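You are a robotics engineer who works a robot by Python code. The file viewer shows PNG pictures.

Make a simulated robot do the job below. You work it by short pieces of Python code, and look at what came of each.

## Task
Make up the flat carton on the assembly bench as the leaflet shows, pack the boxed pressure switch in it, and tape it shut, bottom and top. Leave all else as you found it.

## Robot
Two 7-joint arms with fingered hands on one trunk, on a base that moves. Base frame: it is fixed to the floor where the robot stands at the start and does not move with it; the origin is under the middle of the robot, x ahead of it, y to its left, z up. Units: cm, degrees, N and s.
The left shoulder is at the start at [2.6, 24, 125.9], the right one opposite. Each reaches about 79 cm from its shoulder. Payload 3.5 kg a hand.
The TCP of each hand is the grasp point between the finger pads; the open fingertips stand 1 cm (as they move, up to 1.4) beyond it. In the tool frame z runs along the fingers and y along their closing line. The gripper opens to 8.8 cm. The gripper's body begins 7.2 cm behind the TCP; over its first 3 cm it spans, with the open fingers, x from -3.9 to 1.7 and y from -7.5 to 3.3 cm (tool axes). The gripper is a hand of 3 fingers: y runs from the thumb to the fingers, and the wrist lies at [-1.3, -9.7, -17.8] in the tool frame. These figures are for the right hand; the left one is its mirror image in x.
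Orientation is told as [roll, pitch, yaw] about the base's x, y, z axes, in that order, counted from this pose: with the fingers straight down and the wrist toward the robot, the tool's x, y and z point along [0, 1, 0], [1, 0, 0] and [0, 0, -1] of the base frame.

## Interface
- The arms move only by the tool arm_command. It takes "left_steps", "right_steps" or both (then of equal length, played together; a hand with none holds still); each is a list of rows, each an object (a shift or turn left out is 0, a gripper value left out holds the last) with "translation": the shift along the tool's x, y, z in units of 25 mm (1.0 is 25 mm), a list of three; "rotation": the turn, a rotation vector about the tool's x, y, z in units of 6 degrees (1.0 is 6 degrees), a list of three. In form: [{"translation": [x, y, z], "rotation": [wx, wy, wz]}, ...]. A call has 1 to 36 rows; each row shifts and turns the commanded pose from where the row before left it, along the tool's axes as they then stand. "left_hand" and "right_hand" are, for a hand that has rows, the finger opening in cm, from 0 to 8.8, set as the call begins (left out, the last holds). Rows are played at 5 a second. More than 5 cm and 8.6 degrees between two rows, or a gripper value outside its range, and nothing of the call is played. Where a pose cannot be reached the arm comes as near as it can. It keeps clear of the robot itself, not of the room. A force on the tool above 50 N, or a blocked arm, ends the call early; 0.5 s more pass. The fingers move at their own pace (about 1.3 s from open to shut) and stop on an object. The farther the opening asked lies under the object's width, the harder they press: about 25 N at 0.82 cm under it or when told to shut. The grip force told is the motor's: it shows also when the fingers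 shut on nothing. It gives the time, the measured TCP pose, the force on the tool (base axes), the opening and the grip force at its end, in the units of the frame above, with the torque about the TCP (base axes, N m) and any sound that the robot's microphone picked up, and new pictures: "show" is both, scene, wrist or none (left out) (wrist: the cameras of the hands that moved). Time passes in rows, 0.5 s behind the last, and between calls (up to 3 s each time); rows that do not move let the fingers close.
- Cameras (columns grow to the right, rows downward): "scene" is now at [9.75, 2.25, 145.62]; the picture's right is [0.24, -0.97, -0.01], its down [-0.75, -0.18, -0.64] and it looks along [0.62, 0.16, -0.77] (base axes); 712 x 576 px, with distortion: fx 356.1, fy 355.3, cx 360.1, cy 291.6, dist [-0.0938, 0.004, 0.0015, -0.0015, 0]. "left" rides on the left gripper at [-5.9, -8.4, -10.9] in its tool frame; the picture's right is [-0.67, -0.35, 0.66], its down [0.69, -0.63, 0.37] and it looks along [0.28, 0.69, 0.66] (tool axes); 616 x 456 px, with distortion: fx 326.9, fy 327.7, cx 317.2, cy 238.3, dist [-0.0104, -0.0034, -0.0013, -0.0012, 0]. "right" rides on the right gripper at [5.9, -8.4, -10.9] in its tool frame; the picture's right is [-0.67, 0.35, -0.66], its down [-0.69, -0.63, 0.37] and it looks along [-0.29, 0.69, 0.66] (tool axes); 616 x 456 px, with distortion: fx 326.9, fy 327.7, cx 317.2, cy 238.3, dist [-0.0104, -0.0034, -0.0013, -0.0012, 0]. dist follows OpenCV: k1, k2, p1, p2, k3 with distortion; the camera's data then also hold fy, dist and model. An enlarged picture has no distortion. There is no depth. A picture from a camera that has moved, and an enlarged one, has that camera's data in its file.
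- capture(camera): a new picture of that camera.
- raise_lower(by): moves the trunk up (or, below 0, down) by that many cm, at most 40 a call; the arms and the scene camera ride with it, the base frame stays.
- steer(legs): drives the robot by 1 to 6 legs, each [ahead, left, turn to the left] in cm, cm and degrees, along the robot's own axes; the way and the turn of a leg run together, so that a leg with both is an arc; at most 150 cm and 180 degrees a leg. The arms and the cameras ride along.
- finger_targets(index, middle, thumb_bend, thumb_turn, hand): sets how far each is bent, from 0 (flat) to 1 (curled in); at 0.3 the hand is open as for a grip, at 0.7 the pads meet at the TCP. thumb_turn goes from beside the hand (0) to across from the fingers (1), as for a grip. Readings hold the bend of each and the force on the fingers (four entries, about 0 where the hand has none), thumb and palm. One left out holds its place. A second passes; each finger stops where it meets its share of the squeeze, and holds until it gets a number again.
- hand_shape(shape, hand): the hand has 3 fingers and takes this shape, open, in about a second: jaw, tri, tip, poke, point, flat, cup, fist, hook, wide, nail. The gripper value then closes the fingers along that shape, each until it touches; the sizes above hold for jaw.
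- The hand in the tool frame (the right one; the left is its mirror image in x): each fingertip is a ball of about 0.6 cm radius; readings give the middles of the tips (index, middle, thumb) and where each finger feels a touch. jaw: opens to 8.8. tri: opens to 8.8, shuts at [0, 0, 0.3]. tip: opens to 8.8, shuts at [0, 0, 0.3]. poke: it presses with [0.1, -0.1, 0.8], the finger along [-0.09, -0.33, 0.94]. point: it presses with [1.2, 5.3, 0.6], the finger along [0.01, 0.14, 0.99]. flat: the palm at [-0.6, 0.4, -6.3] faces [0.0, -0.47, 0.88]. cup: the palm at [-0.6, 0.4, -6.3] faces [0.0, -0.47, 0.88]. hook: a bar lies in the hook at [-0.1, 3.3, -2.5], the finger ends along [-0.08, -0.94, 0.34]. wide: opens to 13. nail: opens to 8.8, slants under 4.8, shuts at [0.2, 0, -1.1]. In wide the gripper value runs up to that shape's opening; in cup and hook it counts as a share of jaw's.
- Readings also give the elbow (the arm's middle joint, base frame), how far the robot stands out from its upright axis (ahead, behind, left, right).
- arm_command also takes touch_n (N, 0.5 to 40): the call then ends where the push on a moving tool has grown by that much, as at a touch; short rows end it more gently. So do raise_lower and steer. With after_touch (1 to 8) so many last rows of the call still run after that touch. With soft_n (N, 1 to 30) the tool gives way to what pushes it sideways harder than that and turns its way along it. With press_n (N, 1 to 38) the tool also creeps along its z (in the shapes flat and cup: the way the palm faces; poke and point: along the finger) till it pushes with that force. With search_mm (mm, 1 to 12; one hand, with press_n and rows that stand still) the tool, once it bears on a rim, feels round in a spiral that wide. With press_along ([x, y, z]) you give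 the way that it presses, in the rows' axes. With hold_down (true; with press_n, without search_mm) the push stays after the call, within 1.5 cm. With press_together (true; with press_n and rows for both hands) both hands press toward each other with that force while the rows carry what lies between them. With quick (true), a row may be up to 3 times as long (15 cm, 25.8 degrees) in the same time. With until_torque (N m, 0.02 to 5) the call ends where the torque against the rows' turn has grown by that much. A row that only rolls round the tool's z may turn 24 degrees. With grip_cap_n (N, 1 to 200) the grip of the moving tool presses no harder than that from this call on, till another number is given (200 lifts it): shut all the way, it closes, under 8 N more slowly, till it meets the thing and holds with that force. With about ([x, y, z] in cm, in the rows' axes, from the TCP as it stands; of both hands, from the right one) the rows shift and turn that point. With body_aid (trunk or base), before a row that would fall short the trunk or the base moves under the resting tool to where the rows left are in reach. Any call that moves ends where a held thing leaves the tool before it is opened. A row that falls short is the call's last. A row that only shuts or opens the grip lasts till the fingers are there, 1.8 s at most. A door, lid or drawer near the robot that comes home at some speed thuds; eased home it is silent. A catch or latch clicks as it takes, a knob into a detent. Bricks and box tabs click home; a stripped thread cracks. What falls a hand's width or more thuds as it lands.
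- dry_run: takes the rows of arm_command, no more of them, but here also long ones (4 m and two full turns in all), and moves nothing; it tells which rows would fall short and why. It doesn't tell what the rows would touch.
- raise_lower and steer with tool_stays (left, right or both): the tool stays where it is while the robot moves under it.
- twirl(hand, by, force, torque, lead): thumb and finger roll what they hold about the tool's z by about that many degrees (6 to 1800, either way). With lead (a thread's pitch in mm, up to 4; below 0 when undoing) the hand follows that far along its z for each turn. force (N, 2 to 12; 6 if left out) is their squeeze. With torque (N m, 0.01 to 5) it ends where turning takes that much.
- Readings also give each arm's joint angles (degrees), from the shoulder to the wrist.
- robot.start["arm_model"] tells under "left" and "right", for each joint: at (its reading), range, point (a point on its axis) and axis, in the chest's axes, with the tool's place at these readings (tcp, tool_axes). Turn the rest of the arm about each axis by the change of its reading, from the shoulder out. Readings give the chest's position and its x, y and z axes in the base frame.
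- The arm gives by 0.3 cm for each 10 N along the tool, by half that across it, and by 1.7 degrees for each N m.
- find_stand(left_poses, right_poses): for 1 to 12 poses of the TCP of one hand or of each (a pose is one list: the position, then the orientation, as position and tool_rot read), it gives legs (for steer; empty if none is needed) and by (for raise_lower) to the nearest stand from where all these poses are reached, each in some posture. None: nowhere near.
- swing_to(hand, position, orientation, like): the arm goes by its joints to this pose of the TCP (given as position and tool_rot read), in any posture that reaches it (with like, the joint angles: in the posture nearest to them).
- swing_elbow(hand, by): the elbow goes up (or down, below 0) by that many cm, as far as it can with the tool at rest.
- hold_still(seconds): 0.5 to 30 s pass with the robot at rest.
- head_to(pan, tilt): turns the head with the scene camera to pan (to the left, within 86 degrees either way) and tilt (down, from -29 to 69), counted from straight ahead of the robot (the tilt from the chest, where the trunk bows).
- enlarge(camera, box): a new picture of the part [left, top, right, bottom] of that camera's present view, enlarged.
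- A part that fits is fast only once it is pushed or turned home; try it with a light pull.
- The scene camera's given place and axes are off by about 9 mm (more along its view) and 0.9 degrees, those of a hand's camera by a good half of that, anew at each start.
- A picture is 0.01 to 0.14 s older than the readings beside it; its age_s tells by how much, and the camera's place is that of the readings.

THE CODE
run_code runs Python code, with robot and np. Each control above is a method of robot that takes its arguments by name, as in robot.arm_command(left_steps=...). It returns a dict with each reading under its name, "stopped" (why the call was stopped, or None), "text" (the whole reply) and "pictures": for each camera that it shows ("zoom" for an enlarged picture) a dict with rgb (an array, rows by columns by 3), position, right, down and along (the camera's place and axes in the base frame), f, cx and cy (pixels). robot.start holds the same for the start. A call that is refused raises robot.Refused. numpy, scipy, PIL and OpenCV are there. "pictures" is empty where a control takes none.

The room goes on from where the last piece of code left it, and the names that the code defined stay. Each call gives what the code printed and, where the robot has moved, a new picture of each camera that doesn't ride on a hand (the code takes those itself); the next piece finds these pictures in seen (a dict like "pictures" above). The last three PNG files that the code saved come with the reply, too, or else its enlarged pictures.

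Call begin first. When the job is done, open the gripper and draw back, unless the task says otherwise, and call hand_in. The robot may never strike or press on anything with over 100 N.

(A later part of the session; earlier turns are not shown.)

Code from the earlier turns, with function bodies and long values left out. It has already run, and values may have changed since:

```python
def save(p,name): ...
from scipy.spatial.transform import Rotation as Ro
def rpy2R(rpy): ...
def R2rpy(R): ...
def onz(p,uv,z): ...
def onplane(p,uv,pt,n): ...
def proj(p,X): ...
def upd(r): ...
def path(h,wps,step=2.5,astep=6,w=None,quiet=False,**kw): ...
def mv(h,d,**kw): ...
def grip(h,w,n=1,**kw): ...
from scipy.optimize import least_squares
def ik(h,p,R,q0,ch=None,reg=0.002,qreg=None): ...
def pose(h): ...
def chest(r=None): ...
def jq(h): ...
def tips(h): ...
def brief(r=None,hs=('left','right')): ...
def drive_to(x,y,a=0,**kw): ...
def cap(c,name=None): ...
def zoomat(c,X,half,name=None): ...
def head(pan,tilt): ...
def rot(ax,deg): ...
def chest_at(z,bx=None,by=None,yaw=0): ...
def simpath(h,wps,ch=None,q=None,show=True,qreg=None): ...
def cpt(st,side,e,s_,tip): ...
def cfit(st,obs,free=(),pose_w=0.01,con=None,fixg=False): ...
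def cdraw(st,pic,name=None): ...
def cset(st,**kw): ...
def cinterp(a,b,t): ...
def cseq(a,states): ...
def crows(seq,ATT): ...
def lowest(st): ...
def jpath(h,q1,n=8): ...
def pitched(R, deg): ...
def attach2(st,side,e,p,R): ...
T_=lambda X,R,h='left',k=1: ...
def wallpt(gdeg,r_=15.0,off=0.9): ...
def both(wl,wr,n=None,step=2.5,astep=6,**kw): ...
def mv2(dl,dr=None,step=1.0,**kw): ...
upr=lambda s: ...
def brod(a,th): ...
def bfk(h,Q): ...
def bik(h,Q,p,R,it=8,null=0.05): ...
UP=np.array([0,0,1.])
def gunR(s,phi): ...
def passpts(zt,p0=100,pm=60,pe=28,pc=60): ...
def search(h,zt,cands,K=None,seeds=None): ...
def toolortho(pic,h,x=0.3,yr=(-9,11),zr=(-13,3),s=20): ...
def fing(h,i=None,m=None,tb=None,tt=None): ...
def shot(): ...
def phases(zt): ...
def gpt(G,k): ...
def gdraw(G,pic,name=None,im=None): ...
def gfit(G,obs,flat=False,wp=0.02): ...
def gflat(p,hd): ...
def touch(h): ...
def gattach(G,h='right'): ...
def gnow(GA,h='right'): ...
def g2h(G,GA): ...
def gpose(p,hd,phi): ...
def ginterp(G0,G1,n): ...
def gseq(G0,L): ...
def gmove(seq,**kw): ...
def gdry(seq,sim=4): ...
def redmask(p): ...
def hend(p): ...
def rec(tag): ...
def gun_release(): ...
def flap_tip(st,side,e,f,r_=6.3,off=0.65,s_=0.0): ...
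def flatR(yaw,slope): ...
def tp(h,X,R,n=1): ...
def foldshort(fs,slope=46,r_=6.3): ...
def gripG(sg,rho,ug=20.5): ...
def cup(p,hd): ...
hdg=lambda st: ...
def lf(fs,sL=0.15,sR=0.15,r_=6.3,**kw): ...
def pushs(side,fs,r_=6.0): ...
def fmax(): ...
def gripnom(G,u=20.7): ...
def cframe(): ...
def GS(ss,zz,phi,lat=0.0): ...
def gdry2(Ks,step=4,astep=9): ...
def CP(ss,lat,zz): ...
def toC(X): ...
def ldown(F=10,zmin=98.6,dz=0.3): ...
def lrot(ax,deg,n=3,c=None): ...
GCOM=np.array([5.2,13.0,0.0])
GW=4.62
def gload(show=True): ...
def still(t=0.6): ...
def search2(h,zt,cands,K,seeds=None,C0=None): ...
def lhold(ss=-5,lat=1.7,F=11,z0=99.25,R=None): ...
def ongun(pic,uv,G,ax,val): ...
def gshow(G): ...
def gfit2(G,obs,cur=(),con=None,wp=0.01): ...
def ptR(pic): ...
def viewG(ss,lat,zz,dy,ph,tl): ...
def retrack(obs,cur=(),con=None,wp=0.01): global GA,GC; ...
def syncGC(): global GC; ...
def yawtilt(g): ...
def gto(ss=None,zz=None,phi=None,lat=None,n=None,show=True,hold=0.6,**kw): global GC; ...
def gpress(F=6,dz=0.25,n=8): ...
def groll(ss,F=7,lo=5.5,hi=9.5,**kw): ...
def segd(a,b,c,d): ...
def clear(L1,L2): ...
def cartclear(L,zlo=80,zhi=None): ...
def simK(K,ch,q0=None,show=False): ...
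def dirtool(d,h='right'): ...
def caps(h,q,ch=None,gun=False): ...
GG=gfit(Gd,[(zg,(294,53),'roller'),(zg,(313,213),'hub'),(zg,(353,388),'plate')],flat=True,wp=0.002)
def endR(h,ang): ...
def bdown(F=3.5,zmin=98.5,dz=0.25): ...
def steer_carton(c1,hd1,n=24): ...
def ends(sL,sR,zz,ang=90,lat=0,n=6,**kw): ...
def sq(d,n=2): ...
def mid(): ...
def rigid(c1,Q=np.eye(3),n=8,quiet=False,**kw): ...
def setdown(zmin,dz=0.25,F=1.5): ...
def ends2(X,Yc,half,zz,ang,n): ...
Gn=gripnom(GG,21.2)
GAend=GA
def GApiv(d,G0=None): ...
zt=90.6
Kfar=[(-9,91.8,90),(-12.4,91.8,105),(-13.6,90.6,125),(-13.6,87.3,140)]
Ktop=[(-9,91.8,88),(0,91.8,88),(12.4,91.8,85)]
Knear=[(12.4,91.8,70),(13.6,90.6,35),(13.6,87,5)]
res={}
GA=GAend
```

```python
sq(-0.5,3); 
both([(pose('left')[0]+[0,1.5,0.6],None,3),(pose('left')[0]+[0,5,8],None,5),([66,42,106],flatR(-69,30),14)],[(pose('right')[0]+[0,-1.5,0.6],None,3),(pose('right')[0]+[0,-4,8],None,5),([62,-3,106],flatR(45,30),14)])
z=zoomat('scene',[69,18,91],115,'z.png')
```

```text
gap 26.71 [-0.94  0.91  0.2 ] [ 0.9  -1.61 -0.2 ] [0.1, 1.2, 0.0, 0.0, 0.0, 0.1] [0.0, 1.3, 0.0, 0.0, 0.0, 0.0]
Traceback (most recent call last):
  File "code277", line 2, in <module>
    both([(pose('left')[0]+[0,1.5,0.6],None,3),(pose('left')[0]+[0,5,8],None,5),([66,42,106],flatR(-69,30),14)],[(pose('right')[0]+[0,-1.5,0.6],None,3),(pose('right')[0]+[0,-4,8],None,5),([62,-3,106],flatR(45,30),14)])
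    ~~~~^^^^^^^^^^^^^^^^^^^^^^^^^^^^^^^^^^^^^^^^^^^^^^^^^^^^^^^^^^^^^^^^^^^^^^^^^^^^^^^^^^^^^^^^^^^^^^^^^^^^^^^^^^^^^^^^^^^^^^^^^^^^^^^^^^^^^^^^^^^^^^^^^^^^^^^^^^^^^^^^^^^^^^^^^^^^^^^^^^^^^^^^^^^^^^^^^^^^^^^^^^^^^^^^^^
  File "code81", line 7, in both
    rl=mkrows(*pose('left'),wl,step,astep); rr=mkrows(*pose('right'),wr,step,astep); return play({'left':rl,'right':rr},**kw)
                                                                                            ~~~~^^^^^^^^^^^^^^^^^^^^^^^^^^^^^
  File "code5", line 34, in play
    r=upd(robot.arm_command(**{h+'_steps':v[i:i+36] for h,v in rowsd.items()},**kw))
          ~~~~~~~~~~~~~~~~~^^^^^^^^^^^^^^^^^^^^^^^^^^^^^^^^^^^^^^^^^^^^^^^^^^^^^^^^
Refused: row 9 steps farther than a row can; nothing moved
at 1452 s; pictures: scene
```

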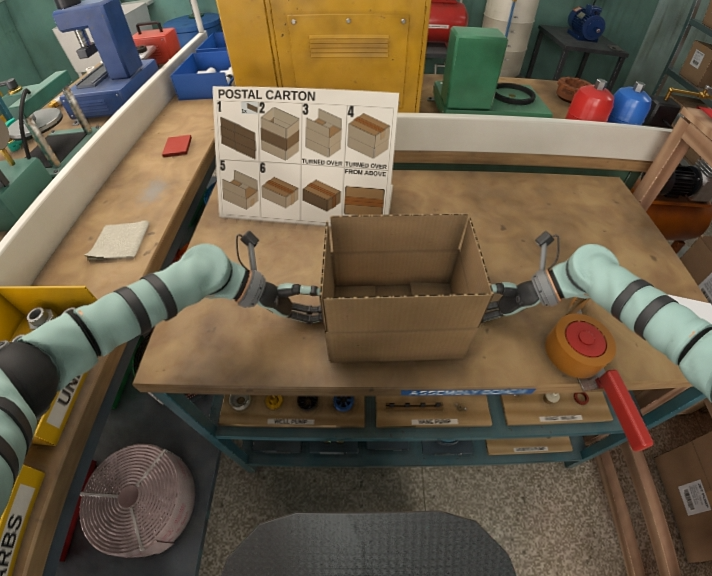

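```python
pl,pr_=pose('left')[0],pose('right')[0]
WL=[(pl+[0,1.5,0.6],endR('left',0),3),(pl+[0,5,8],endR('left',10),5),([67,39,101],endR('left',70),10),([66,42,106],flatR(-69,30),16)]
WR=[(pr_+[0,-1.5,0.6],endR('right',0),3),(pr_+[0,-4,8],endR('right',10),5),([67,-1,101],endR('right',70),10),([63,-1,106],flatR(55,30),16)]
simpath('left',[w[:2] for w in WL]); simpath('right',[w[:2] for w in WR])
both(WL,WR)
z=zoomat('scene',[69,18,91],115,'z.png')
```

```text
[69.   32.76 86.38] [ 48.  43. -53.  72. 134. -66. 118.] err 0.0 m 30 elb [ 43.  63. 104.]
   [69.   36.26 93.78] [ 44.  51. -41.  86. 128. -68. 122.] err 0.0 m 36 elb [ 41.  67. 105.]
   [ 67.  39. 101.] [ 19.  41. -10. 105. 106. -48.  72.] err 0.0 m 39 elb [31. 66. 97.]
   [ 66.  42. 106.] [  55.   51.  -21.  101.  121. -108.   14.] err 0.0 m 43 elb [ 44.  66. 110.]
   [69.19  3.05 86.31] [ 43.  50. -44.  63. 144. -83. 111.] err 0.0 m 20 elb [ 41. -19. 104.]
   [69.19  0.55 93.71] [ 39.  56. -32.  76. 140. -83. 113.] err 0.0 m 24 elb [ 38. -22. 106.]
   [ 67.  -1. 101.] [ 15.  43.   3.  97. 123. -64.  63.] err 0.0 m 41 elb [ 29. -20.  97.]
   [ 63.  -1. 106.] [  43.   62.  -12.  111.  119. -104.   22.] err 0.0 m 33 elb [ 39. -24. 110.]
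t=1459.4 stopped=None
 left: p=[ 66.01  42.04 106.11] rpy=[  0.1   1.9 -68.8] F=[0.3 0.8 0. ] M=[-0.01 -0.03 -0.04] w=3.95 g=0.0 ff=[0.0, 0.0, 0.1, 0.1, 0.0, 0.0] j=[ 60  58 -31 102 122 -96  10] elb=[ 44.  69. 113.]
 right: p=[ 62.83  -0.83 105.99] rpy=[ 0.   2.2 55.2] F=[-0.2  0.   0.4] M=[-0.   -0.01 -0.04] w=4.02 g=0.1 ff=[0.1, 0.0, 0.0, 0.0, 0.1, 0.0] j=[ 46  68 -18 112 120 -95  19] elb=[ 38. -25. 113.]
  > stops so far: 3, the hardest at 52 N
at 1459 s; pictures: scene, z.png
```

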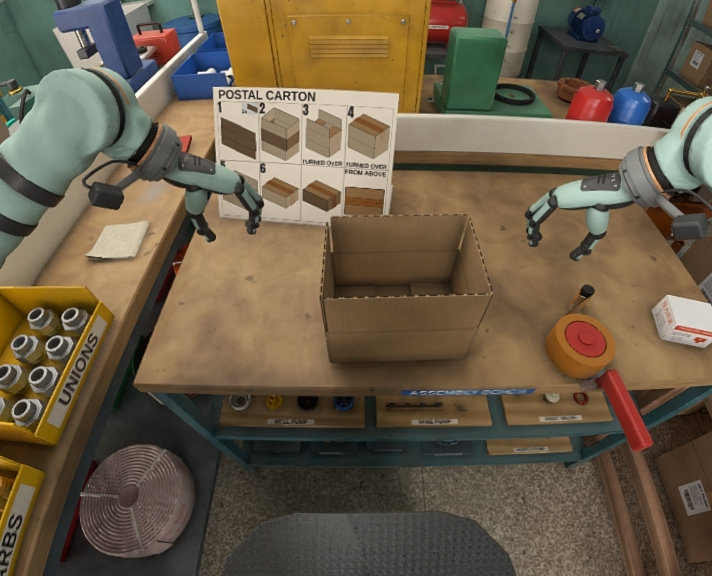

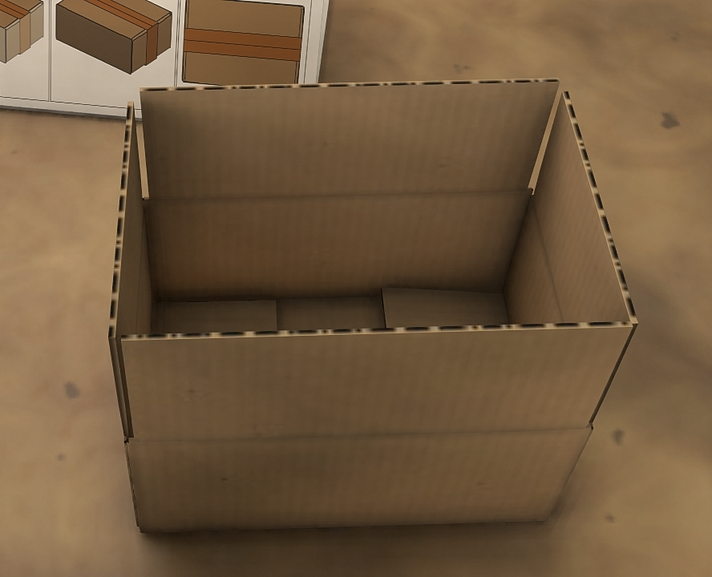

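```python
CS={'p':np.array([69,18,85.3]),'R':rot(UP,90),'g':0.0,'f':{('A+',1):0.,('A-',1):0.,('B+',1):0.,('B-',1):0.,('A+',-1):93.,('A-',-1):100.,('B+',-1):90.,('B-',-1):90.}}
obs=[(z,(141,90),('B-',1,1,1)),(z,(558,80),('B-',1,-1,1)),(z,(122,338),('B+',1,1,1)),(z,(630,323),('B+',1,-1,1)),(z,(131,103),('A+',1,-1,1)),(z,(112,337),('A+',1,1,1)),(z,(566,92),('A-',1,-1,1)),(z,(636,322),('A-',1,1,1)),
(z,(125,441),('B+',1,1,0)),(z,(592,426),('B+',1,-1,0)),(z,(140,531),('B+',-1,1,0)),(z,(543,521),('B+',-1,-1,0))]
CS=cfit(CS,obs,free=[('A+',1),('A-',1),('B+',1),('B-',1)],con=upr); print(hdg(CS))
cdraw(CS,z,'z2.png')
zt=98.9
# plan: pinch near long flap with the right hand
pin=cpt(CS,'B+',1,0,1)-UP*2.2; print(pin)
R0_=rpy2R([0,0,hdg(CS)-90])
c1=np.array([71.3,13.5,0]); dh=150.5-hdg(CS); c0=np.r_[CS['p'][:2],0]
pin1=c1+rot(UP,dh)@(pin-c0); print(pin1)
simpath('right',[(pin+[0,0,7],R0_),(pin,R0_),((pin+pin1)/2,rot(UP,dh/2)@R0_),(pin1,rot(UP,dh)@R0_)])
```

```text
p [68.74 18.09 85.12] axes [[-0.034, 0.999, 0.001], [-0.999, -0.034, 0.002], [0.002, -0.001, 1.0]] skew 2.0 {('A+', 1): np.float64(-0.4), ('A-', 1): np.float64(0.1), ('B+', 1): np.float64(1.5), ('B-', 1): np.float64(-3.0)} res [0.07 0.02 0.08 0.02 0.04 0.23 0.03 0.25 0.11 0.06 0.11 0.32]
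91.95465483357412
[60.39 18.09 96.44]
[66.94  6.38 96.44]
   [ 60.39  18.09 103.44] [  74.   42.  -55.  125.   95. -130.  130.] err 0.0 m 19 elb [ 50. -11. 114.]
   [60.39 18.09 96.44] [  59.   35.  -53.  123.   78. -130.  123.] err 0.0 m 21 elb [ 47. -11. 106.]
   [63.67 12.24 96.44] [  45.   43.  -33.  119.   77. -100.   61.] err 0.0 m 25 elb [ 42. -17. 103.]
   [66.94  6.38 96.44] [ 43.  44. -21. 102. 101. -97.  10.] err 0.0 m 42 elb [ 41. -18. 103.]
at 1459 s; pictures: z2.png
```

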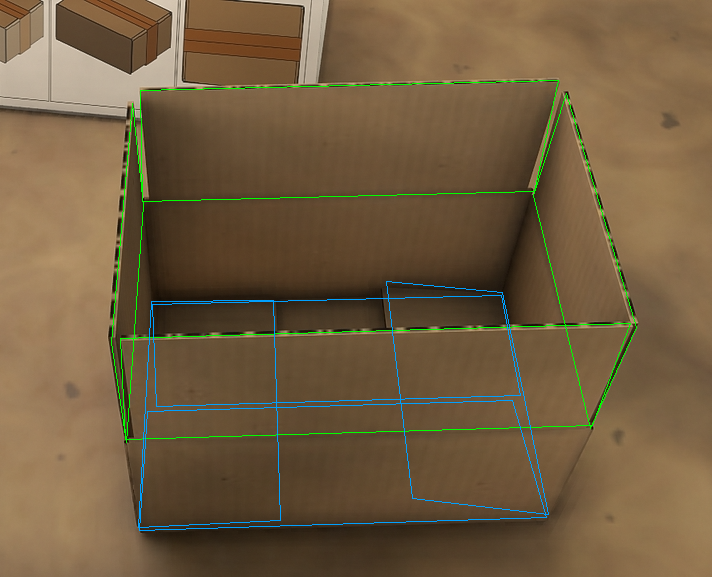

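```python
pin=cpt(CS,'B-',1,0,1)-UP*2.4; pin1=c1+rot(UP,dh)@(pin-c0); print(pin,pin1)
simpath('right',[(pin+[0,0,7],R0_),(pin,R0_),((pin+pin1)/2,rot(UP,dh/2)@R0_),(pin1,rot(UP,dh)@R0_)])
path('left',[([62,48,107],flatR(-69,30))],quiet=True)
path('right',[(pin+[0,0,7],R0_)],w=4.0)
cap('right','r.png')
```

```text
[77.8  18.08 96.19] [76.03 21.23 96.19]
   [ 77.8   18.08 103.19] [  71.   24.  -37.   82.   68. -111.   83.] err 0.0 m 47 elb [ 51.  -4. 110.]
   [77.8  18.08 96.19] [  62.   20.  -35.   80.   56. -104.   77.] err 0.0 m 43 elb [ 49.  -3. 105.]
   [76.92 19.65 96.19] [ 60.  20. -30.  79.  66. -93.  40.] err 0.0 m 43 elb [ 49.  -4. 104.]
   [76.03 21.23 96.19] [ 62.  18. -24.  70.  83. -94.   5.] err 0.0 m 41 elb [ 49.  -2. 105.]
t=1463.5 stopped=None
 right: p=[ 77.66  18.04 103.21] rpy=[-0.2 -0.2  2.1] F=[ 0.4  0.  -0.3] M=[ 0.01 -0.02  0.01] w=4.02 g=0.0 ff=[0.0, 0.0, 0.0, 0.1, 0.0, 0.0] j=[  76   32  -49   84   75 -104   88] elb=[ 52.  -6. 114.]
  > stops so far: 3, the hardest at 52 N
at 1464 s; pictures: scene, r.png
```

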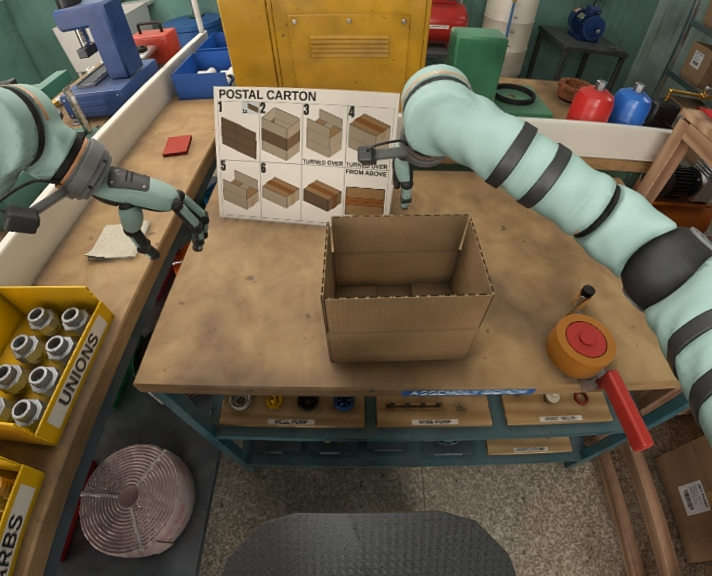

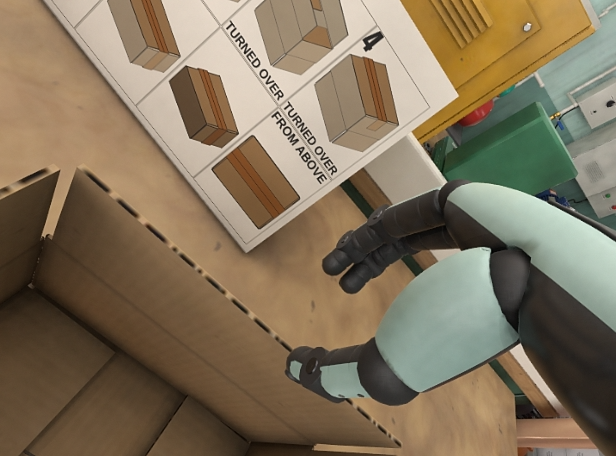

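```python
path('right',[(pin,R0_)],step=1.2,quiet=True,touch_n=4); brief(hs=('right',))
grip('right',0.0,n=6,grip_cap_n=18)
p0,Rr0=pose('right'); W=[]; n=20
for i in range(1,n+1):
    q=rot(UP,dh*i/n); W.append((c0+(c1-c0)*i/n+q@(p0-c0)+UP*0.15*min(1,i/2),q@Rr0,1))
path('right',W); still(0.5); brief(hs=('right',))
```

```text
t=1466.7 stopped=None
 right: p=[77.96 18.16 96.28] rpy=[-0.2 -0.1  2.1] F=[ 0.3 -0.8  0.1] M=[ 0.    0.01 -0.02] w=4.02 g=0.0 ff=[0.1, 0.0, 0.0, 0.1, 0.0, 0.0] j=[ 70  30 -52  82  65 -95  85] elb=[ 51.  -6. 110.]
  > stops so far: 3, the hardest at 52 N
t=1469.1 stopped=None
 right: p=[77.97 18.17 96.28] rpy=[-0.2 -0.2  2.1] F=[ 0.3 -0.4  0.6] M=[-0.   -0.02  0.02] w=0.14 g=17.6 ff=[10.8, 3.7, 0.0, 0.0, 14.8, 0.0] j=[ 70  30 -52  82  65 -95  85] elb=[ 51.  -6. 110.]
  > stops so far: 3, the hardest at 52 N
t=1473.5 stopped=None
 right: p=[76.07 21.28 96.4 ] rpy=[ 0.  -0.2 60.6] F=[-0.4 -0.7 -1.7] M=[ 0.    0.02 -0.03] w=0.08 g=18.0 ff=[10.8, 4.2, 0.0, 0.2, 15.1, 0.0] j=[ 69  29 -45  72  94 -78   6] elb=[ 51.  -6. 109.]
  > stops so far: 3, the hardest at 52 N
t=1474.0 stopped=None
 right: p=[76.08 21.29 96.4 ] rpy=[ 0.1 -0.2 60.5] F=[-0.2  0.2 -0.6] M=[ 0.02 -0.   -0.01] w=0.08 g=17.8 ff=[10.7, 4.2, 0.0, 0.0, 15.1, 0.0] j=[ 69  29 -45  72  94 -78   6] elb=[ 51.  -6. 109.]
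  > stops so far: 3, the hardest at 52 N
at 1474 s; pictures: scene
```

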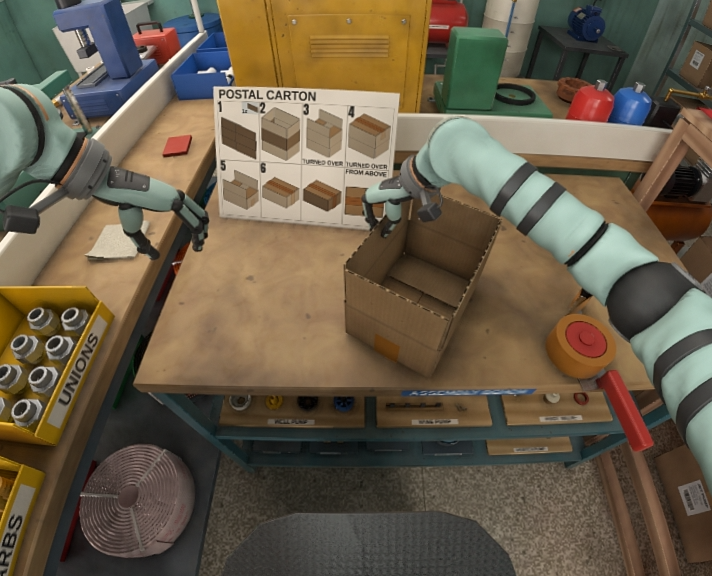

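```python
CS=cset(CS,p=np.array([71.3,13.5,85.15]),R=rot(UP,150.5))
z=zoomat('scene',[70,13.5,91],125,'z.png'); cdraw(CS,z,'z2.png')
```

```text
at 1474 s; pictures: z.png, z2.png
```

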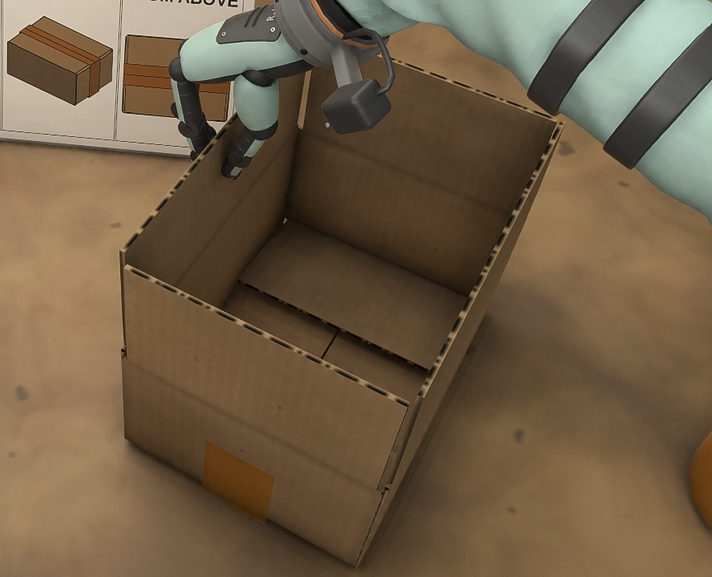

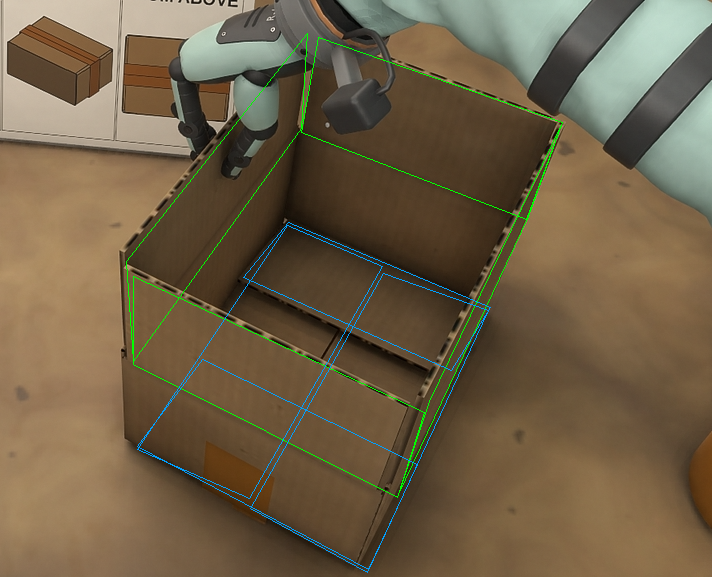

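```python
mv('right',[0,0,-0.15],quiet=True)
grip('right',4.0,n=4,grip_cap_n=200)
mv('right',[0,0,9],step=1.5,quiet=True)
path('right',[([66,-8,107],rpy2R([0,0,30]))])
z=zoomat('scene',[70,13.5,91],125,'z.png')
```

```text
t=1476.6 stopped=None
 right: p=[76.15 21.48 96.12] rpy=[ 0.1 -0.2 60.5] F=[ 0.4 -0.8  0.3] M=[-0.01  0.02 -0.04] w=4.0 g=0.0 ff=[0.0, 0.0, 0.0, 0.0, 0.0, 0.0] j=[ 69  29 -45  72  94 -78   6] elb=[ 51.  -6. 110.]
  > stops so far: 3, the hardest at 52 N
t=1481.8 stopped=None
 right: p=[ 65.84  -7.85 106.83] rpy=[-0.1  0.  30.1] F=[ 0.3 -0.8 -0.1] M=[ 0.02 -0.04  0.02] w=4.0 g=0.1 ff=[0.1, 0.0, 0.1, 0.0, 0.0, 0.0] j=[ 45  83 -25 109 110 -77  28] elb=[ 34. -28. 119.]
  > stops so far: 3, the hardest at 52 N
at 1482 s; pictures: scene, z.png
```

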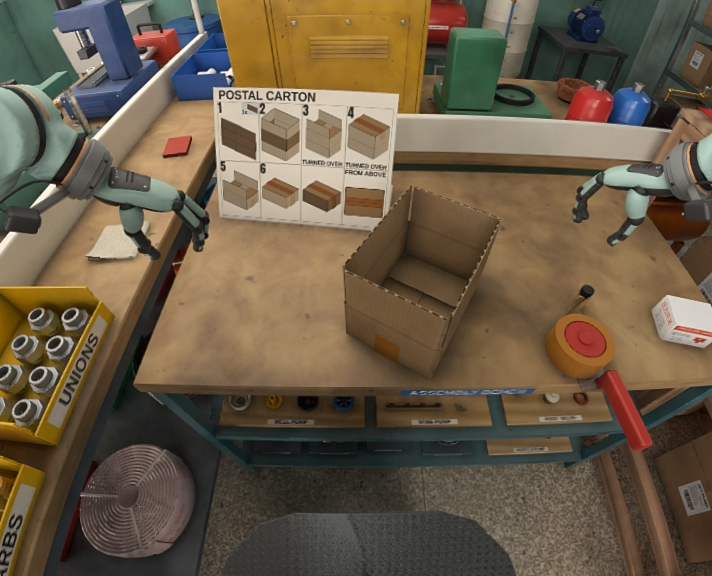

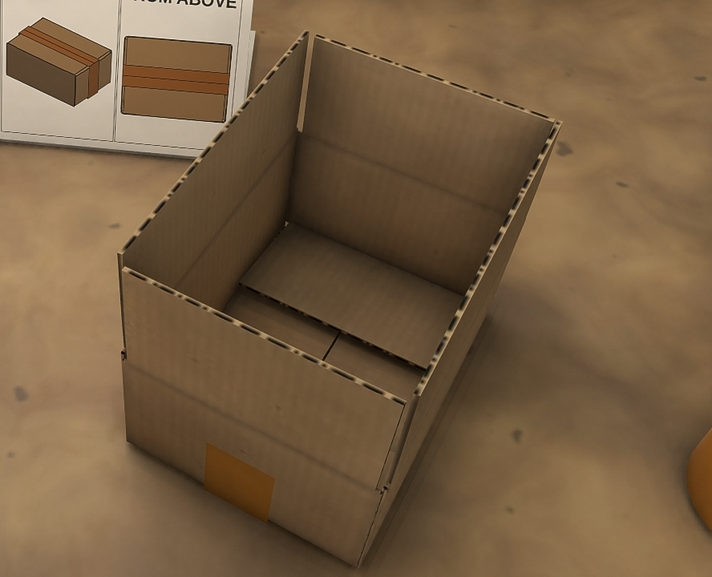

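```python
obs=[(z,(120,254),('B-',1,1,1)),(z,(307,32),('B-',1,-1,1)),(z,(418,396),('B+',1,1,1)),(z,(560,123),('B+',1,-1,1)),(z,(125,269),('A+',1,-1,1)),(z,(405,402),('A+',1,1,1)),(z,(315,36),('A-',1,-1,1)),(z,(556,121),('A-',1,1,1)),
(z,(386,490),('B+',1,1,0)),(z,(122,354),('B-',1,1,0)),(z,(360,567),('B+',-1,1,0)),(z,(127,442),('B-',-1,1,0)),(z,(240,285),('A-',-1,-1,1))]
CS=cfit(CS,obs,free=[('A+',1),('A-',1),('B+',1),('B-',1),('A-',-1)],con=upr); print(hdg(CS))
drive_to(16.7,6)
s=head(-38,44); save(s,'s.png')
z=zoomat('scene',[66,-42,83],50,'z.png')
```

```text
p [71.53 13.79 85.21] axes [[-0.86, 0.511, 0.001], [-0.511, -0.86, 0.001], [0.001, 0.0, 1.0]] skew 1.4 {('A+', 1): np.float64(0.2), ('A-', 1): np.float64(0.3), ('B+', 1): np.float64(0.2), ('B-', 1): np.float64(-1.5), ('A-', -1): np.float64(92.3)} res [0.1  0.   0.03 0.09 0.12 0.22 0.01 0.08 0.15 0.13 0.24 0.14 0.08]
149.26138587010416
base (array([16.92,  5.4 ]), 0.09999999999999964) None
at 1485 s; pictures: scene, s.png, z.png
```

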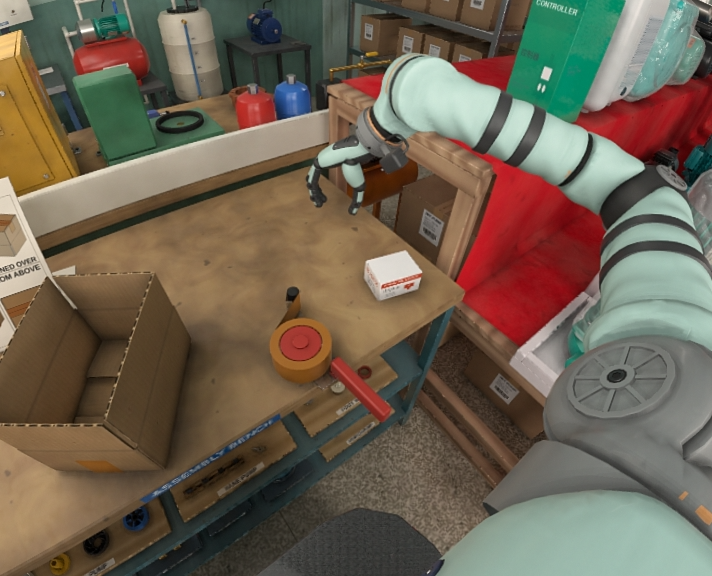

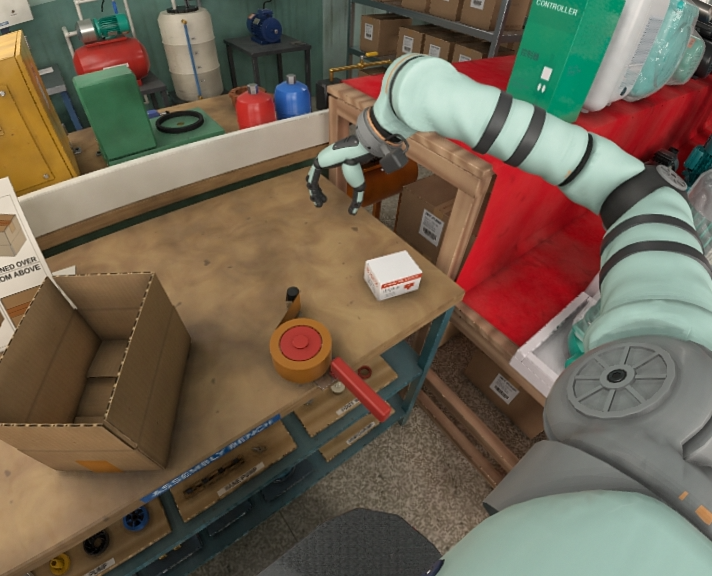

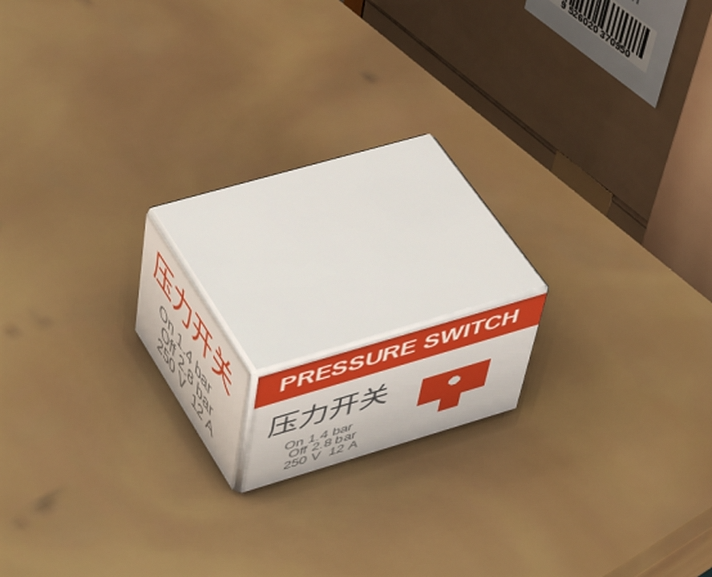

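```python
T4=np.array([onz(z,uv,85.65) for uv in [(149,208),(430,133),(549,290),(252,372)]]); print(T4)
print([onz(z,uv,80) for uv in [(135,332),(238,494),(517,408)]])
bc=T4.mean(0); d=(T4[0]-T4[3]+T4[1]-T4[2])/2; byaw=np.degrees(np.arctan2(d[1],d[0])); print(bc,byaw,np.linalg.norm(d),np.linalg.norm((T4[0]-T4[1]+T4[3]-T4[2])/2))
for uv in [(497,170),(330,85)]: print('frame',[onplane(s,uv,[0,y_,0],[0,1,0]).round(0) for y_ in(-56,-60)])
Rb_=rpy2R([0,0,byaw])
simpath('right',[([bc[0],bc[1],100],Rb_),([bc[0],bc[1],84.3],Rb_),([bc[0],bc[1],108],Rb_)])
Rc_=rpy2R([0,0,hdg(CS)-180])
for by in(5.4,15,25,32):
    ch=chest_at(118,16.9,by,0); print(by); q,e=ik('right',CP(0,0,108),Rc_,[70,35,-55,90,70,-110,120],ch)
    q=simpath('right',[(CP(0,0,108),Rc_),(CP(0,0,85),Rc_)],ch,q); print(cartclear(caps('right',q,ch)[:2]))
```

```text
[[ 70.53 -37.23  85.65]
 [ 68.19 -46.79  85.65]
 [ 60.96 -44.99  85.65]
 [ 63.5  -35.44  85.65]]
[array([ 70.67, -37.28,  80.  ]), array([ 63.51, -35.65,  80.  ]), array([ 61.14, -45.26,  80.  ])]
[ 65.8  -41.11  85.65] -14.110269093936552 7.3530189698515445 9.86528454369914
frame [array([ 59., -56., 108.]), array([ 61., -60., 106.])]
frame [array([112., -56., 107.]), array([117., -60., 105.])]
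   [ 65.8  -41.11 100.  ] [ 21.  84. -12. 104.  84. -76.  62.] err 0.0 m 40 elb [ 29. -48. 116.]
   [ 65.8  -41.11  84.3 ] [ 13.  62. -12.  95.  60. -66.  52.] err 0.0 m 49 elb [ 28. -44. 104.]
   [ 65.8  -41.11 108.  ] [ 26.  81.   0. 103.  95. -96.  63.] err 0.0 m 41 elb [ 30. -47. 116.]
5.4
   [ 71.53  13.79 108.  ] [  99.    6.  -57.   62.   98. -141.  148.] err 0.0 m 23 elb [ 52.  -8. 120.]
   [71.53 13.79 85.  ] [  70.   -7.  -54.   50.   48. -112.  129.] err 0.0 m 16 elb [ 47.  -7. 105.]
(np.float64(-1.6), 'fore')
15
   [ 71.53  13.79 108.  ] [  98.   27.  -66.   84.  108. -136.  151.] err 0.0 m 21 elb [ 54.  -9. 122.]
   [71.53 13.79 85.  ] [  63.   12.  -57.   75.   57. -121.  133.] err 0.0 m 35 elb [ 49.  -7. 102.]
(np.float64(-1.7), 'fore')
25
   [ 71.53  13.79 108.  ] [  91.   44.  -63.   98.  106. -134.  146.] err 0.0 m 26 elb [ 52.  -9. 121.]
   [71.53 13.79 85.  ] [  54.   26.  -52.   90.   57. -119.  127.] err 0.0 m 45 elb [ 47.  -6. 101.]
(np.float64(-2.1), 'fore')
32
   [ 71.53  13.79 108.  ] [  84.   53.  -56.  104.  104. -132.  138.] err 0.0 m 32 elb [ 49.  -7. 120.]
   [71.53 13.79 85.  ] [  48.   35.  -45.   96.   55. -115.  119.] err 0.0 m 48 elb [ 44.  -4. 100.]
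(np.float64(-2.3), 'fore')
at 1485 s; pictures: none, as the robot has not moved
```

```python
Rb_=rot(UP,byaw)@rpy2R([0,8,0]); print('wrist',Rb_@[-1.3,-9.7,-17.8])
path('right',[([bc[0],bc[1]+3,99],Rb_),([bc[0],bc[1],91],Rb_)],w=8.8)
print(tips('right'))
pr=cap('right','r.png'); z=zoomat('scene',[66,-41,87],70,'z.png')
print(proj(pr,T4))
```

```text
wrist [-7.23  0.48 18.98]
t=1488.1 stopped=None
 right: p=[ 65.61 -41.29  90.79] rpy=[ -0.1   7.9 -14.2] F=[ 0.   0.1 -0.2] M=[ 0.01 -0.   -0.01] w=8.76 g=0.1 ff=[0.0, 0.1, 0.0, 0.0, 0.0, 0.1] j=[ 30  84 -35  96  83 -65  58] elb=[ 31. -47. 116.]
  > stops so far: 3, the hardest at 52 N
[[ 70.46 -41.87  89.92]
 [ 70.14 -43.4   89.75]
 [ 60.84 -40.08  91.38]]
[[241.08 214.18]
 [347.   315.96]
 [295.62 426.2 ]
 [151.12 312.09]]
at 1488 s; pictures: scene, r.png, z.png
```

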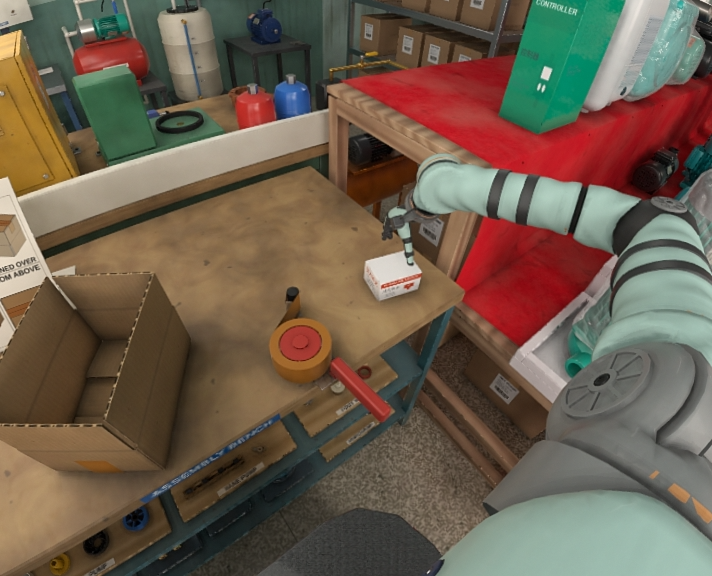

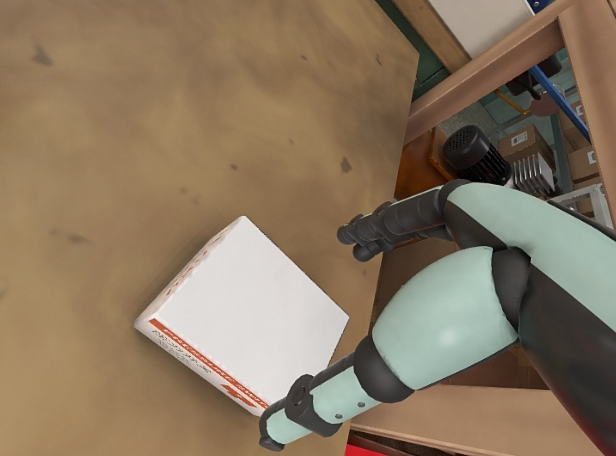

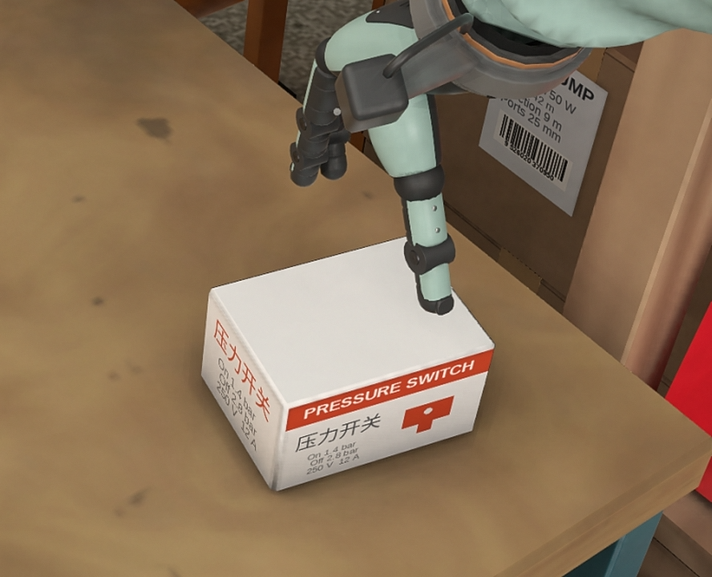

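```python
path('right',[([bc[0]+0.05,bc[1]+0.15,87],Rb_)],step=1.5,quiet=True)
path('right',[([bc[0]+0.05,bc[1]+0.15,83.8],Rb_)],step=0.7,touch_n=4)
print(tips('right'))
grip('right',6.3,n=7,grip_cap_n=22)
print(tips('right'))
pgb=pose('right'); 
mv('right',[0,0,3],step=0.6); still(0.6); brief(hs=('right',))
z=zoomat('scene',[66,-41,87],70,'z.png'); pr=cap('right','r.png')
```

```text
t=1491.0 stopped=None
 right: p=[ 65.98 -40.72  83.88] rpy=[  0.2   8.5 -13.7] F=[ 0.4 -0.4  0.3] M=[-0.   -0.01  0.02] w=8.77 g=0.1 ff=[1.1, 0.1, 0.0, 0.1, 0.0, 0.0] j=[ 28  75 -38  90  74 -60  56] elb=[ 31. -46. 111.]
  > stops so far: 3, the hardest at 52 N
[[ 70.84 -41.39  82.93]
 [ 70.52 -42.78  82.78]
 [ 61.07 -39.52  84.53]]
t=1492.9 stopped=None
 right: p=[ 65.98 -40.6   83.91] rpy=[  0.2   8.7 -13.8] F=[ 0.9 -0.1  1.2] M=[ 0.05  0.15 -0.05] w=7.81 g=22.0 ff=[19.9, 6.6, 0.0, 0.0, 25.8, 0.0] j=[ 29  75 -38  90  75 -60  56] elb=[ 32. -46. 111.]
  > stops so far: 3, the hardest at 52 N
[[ 70.2  -41.21  82.87]
 [ 69.73 -42.42  82.91]
 [ 61.61 -39.57  84.32]]
t=1494.4 stopped=None
 right: p=[ 66.06 -40.83  86.74] rpy=[  0.2   8.5 -13.7] F=[-0.3 -0.5 -3.1] M=[0.03 0.   0.02] w=7.73 g=21.6 ff=[17.6, 7.5, 0.1, 0.1, 24.9, 0.0] j=[ 30  78 -37  93  78 -62  57] elb=[ 31. -47. 113.]
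  > stops so far: 3, the hardest at 52 N
t=1495.0 stopped=None
 right: p=[ 66.06 -40.84  86.73] rpy=[  0.2   8.5 -13.7] F=[ 0.2 -1.1 -3. ] M=[0.04 0.02 0.04] w=7.73 g=21.7 ff=[17.6, 7.6, 0.0, 0.0, 24.9, 0.1] j=[ 30  78 -37  93  78 -62  57] elb=[ 31. -47. 113.]
  > stops so far: 3, the hardest at 52 N
at 1495 s; pictures: scene, z.png, r.png
```

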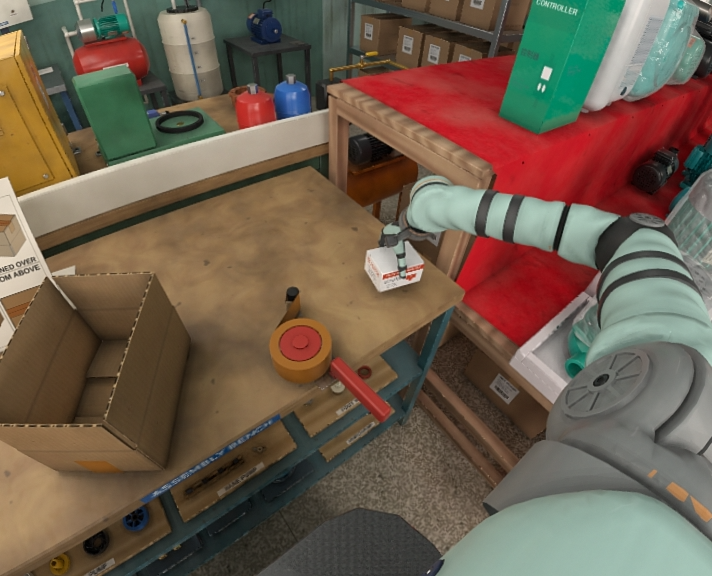

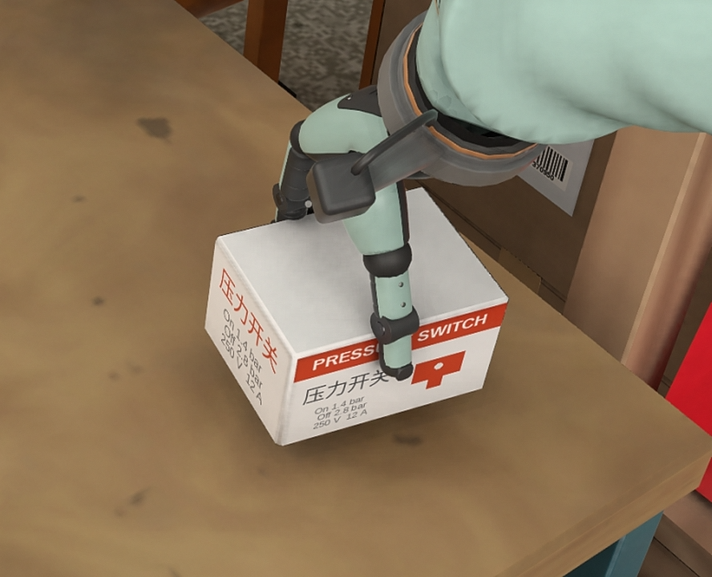

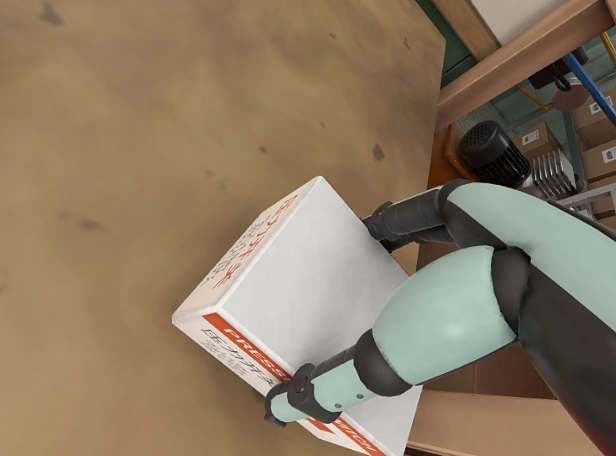

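```python
BH=np.array([3.65,4.95,2.82])
def bfit(G,obs):
    mk=lambda x:(G[0]+x[:3],Ro.from_rotvec(np.radians(x[3:])).as_matrix()@G[1])
    def f(x):
        g=mk(x); out=[]
        for pic,uv,k in obs:
            X=g[0]+g[1]@(BH*k); out+=list((proj(pic,X)[0]-uv)*((X-pic['position'])@pic['along'])/pic['f'])
        return np.r_[out,x*0.005]
    s_=least_squares(f,np.zeros(6)); g=mk(s_.x); print(g[0],Ro.from_matrix(g[1]).as_euler('xyz',degrees=True),np.linalg.norm(s_.fun[:-6].reshape(-1,2),axis=1)); return g
BX=bfit((np.array([66,-41,85.7]),rot(UP,byaw)),[(z,(219,237),[1,1,1]),(z,(508,299),[-1,-1,1]),(z,(296,353),[-1,1,1]),(z,(204,329),[1,1,-1]),(z,(280,446),[-1,1,-1]),(z,(483,390),[-1,-1,-1]),(pr,(320,176),[1,1,1]),(pr,(218,311),[-1,1,1]),(pr,(172,320),[-1,1,-1])])
BA=gattach(BX); print(BA)
mv('right',[0,4,10],step=1.5,quiet=True)
mv('right',[0,16,11],step=2)
```

```text
[ 66.06 -41.46  85.42] [  1.62  -1.05 -13.38] [0.1  0.13 0.1  0.1  0.06 0.12 0.14 0.1  0.12]
(array([-0.61,  0.34,  1.27]), array([[ 0.01,  1.  , -0.02],
       [ 0.99, -0.01, -0.17],
       [-0.17, -0.02, -0.99]]))
t=1499.5 stopped=None
 right: p=[ 65.97 -20.84 107.82] rpy=[  0.2   8.5 -13.7] F=[ 0.5 -0.3 -2.6] M=[ 0.    0.   -0.01] w=7.84 g=21.9 ff=[15.3, 7.9, 0.0, 0.0, 23.1, 0.0] j=[  70   74  -46  115  106 -112  104] elb=[ 41. -42. 121.]
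  > stops so far: 3, the hardest at 52 N
at 1500 s; pictures: scene
```

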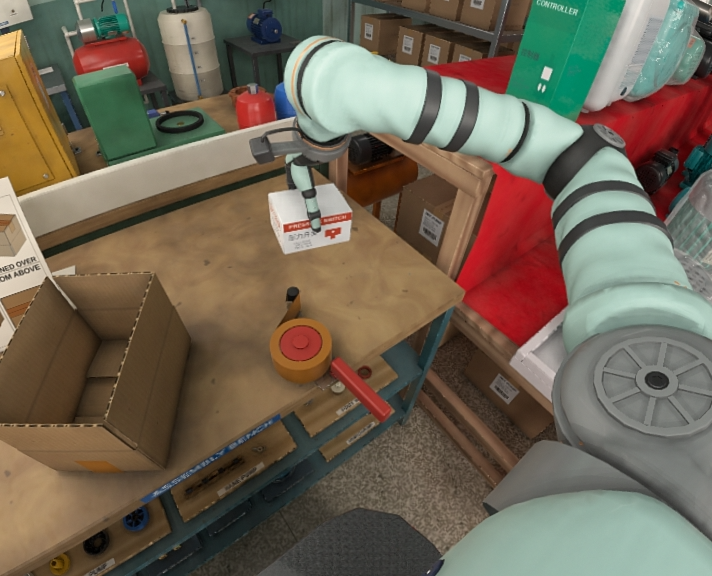

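```python
drive_to(16.9,25)
s=head(-10,48)
upd(robot.raise_lower(by=5,tool_stays='right')); print(chest()[0])
def boxpose(ss,lat,zz): return g2h((CP(ss,lat,zz),rot(UP,hdg(CS)-180)),BA)
p_,R_=boxpose(0,0.9,105.5); print(p_,R2rpy(R_))
simpath('right',[(p_,R_),boxpose(0,0.9,83.3)])
path('right',[(p_,R_)],step=2)
z=zoomat('scene',[70,13.5,94],135,'z.png'); cdraw(CS,z,'z.png'); pr=cap('right'); cdraw(CS,pr,'r.png')
```

```text
base (array([16.94, 24.96]), 0.1999999999999993) None
[ 15.89  25.25 123.79]
[ 71.3   13.63 106.8 ] [ -1.45   9.53 -31.33]
   [ 71.3   13.63 106.8 ] [  75.   36.  -53.   89.   99. -134.  136.] err 0.0 m 30 elb [ 50.  -7. 120.]
   [71.3  13.63 84.6 ] [  49.   19.  -46.   72.   51. -106.  111.] err 0.0 m 42 elb [ 44.  -3. 105.]
t=1507.2 stopped=None
 right: p=[ 71.12  13.49 106.92] rpy=[ -1.5   9.5 -31.3] F=[ 1.1 -0.3 -3.6] M=[-0.   -0.02  0.03] w=7.8 g=22.3 ff=[14.0, 8.2, 0.0, 0.0, 22.2, 0.0] j=[  81   41  -64   90  101 -123  135] elb=[ 50.  -8. 124.]
  > stops so far: 3, the hardest at 52 N
at 1507 s; pictures: scene, z.png, r.png
```

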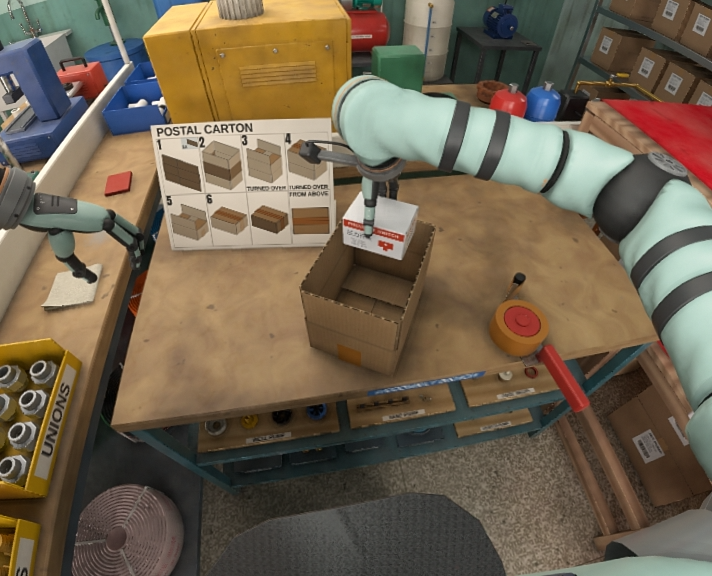

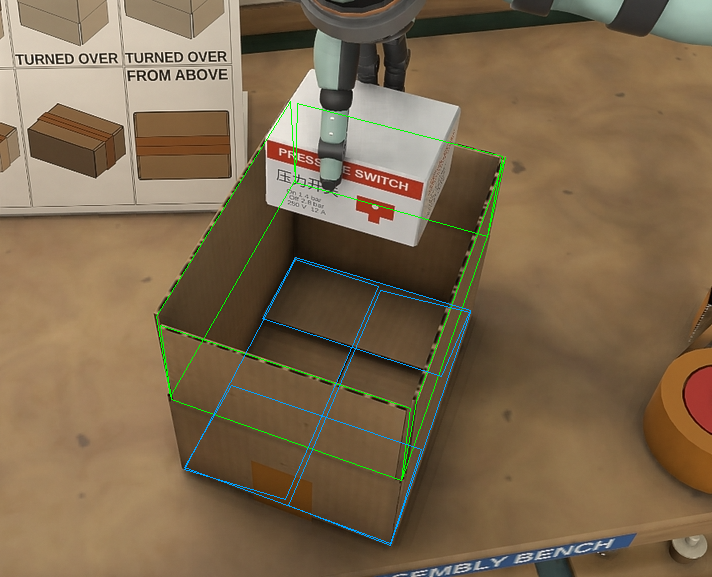

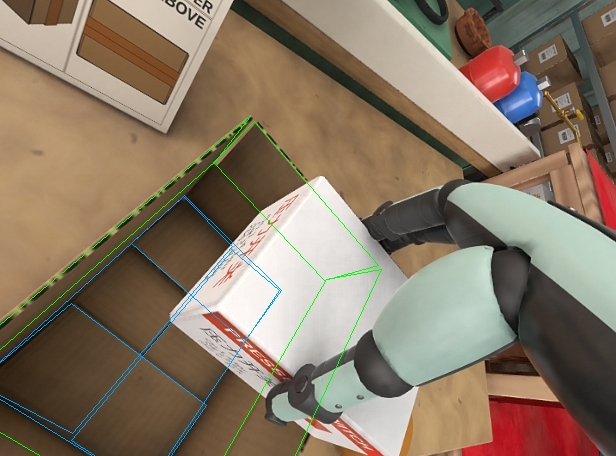

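```python
path('right',[boxpose(0,1.5,104),boxpose(0,1.5,90)],step=1.2,touch_n=3)
upd(robot.swing_elbow(hand='right',by=4)); brief(hs=('right',))
p_,R_=boxpose(0,1.5,83.3); q,e=ik('right',p_,R_,jq('right')); print(q.round(0),[(n,toC(a).round(1),toC(b).round(1)) for a,b,r,n in caps('right',q)[1:4]])
z=zoomat('scene',[70,13.5,96],135,'z.png'); pr=cap('right'); cdraw(CS,pr,'r.png')
```

```text
t=1514.0 stopped=None
 right: p=[71.12 13.23 91.31] rpy=[ -1.5   9.6 -31.3] F=[ 0.2 -0.5 -2.6] M=[ 0.05 -0.01  0.  ] w=7.8 g=22.2 ff=[13.4, 8.2, 0.0, 0.0, 21.3, 0.0] j=[  66   34  -69   84   76 -105  127] elb=[ 49.  -8. 115.]
  > stops so far: 3, the hardest at 52 N
t=1515.0 stopped=None
 right: p=[71.12 13.21 91.35] rpy=[ -1.5   9.5 -31.3] F=[ 0.2  0.2 -3.2] M=[ 0.04 -0.02 -0.02] w=7.8 g=22.4 ff=[13.3, 8.1, 0.1, 0.0, 21.3, 0.1] j=[ 75  37 -82  84  82 -95 129] elb=[ 50.  -7. 119.]
  > stops so far: 3, the hardest at 52 N
[ 70.  31. -85.  75.  73. -87. 126.] [('fore', array([  9.1,  28. , 114.8]), array([  6.7,   1.6, 103.8])), ('hand', array([  6.7,   1.6, 103.8]), array([ 2.7,  0.6, 96.2])), ('cam', array([ 6.6, -5.4, 96.6]), array([ 5.7, -2.6, 99.7]))]
at 1515 s; pictures: scene, z.png, r.png
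```

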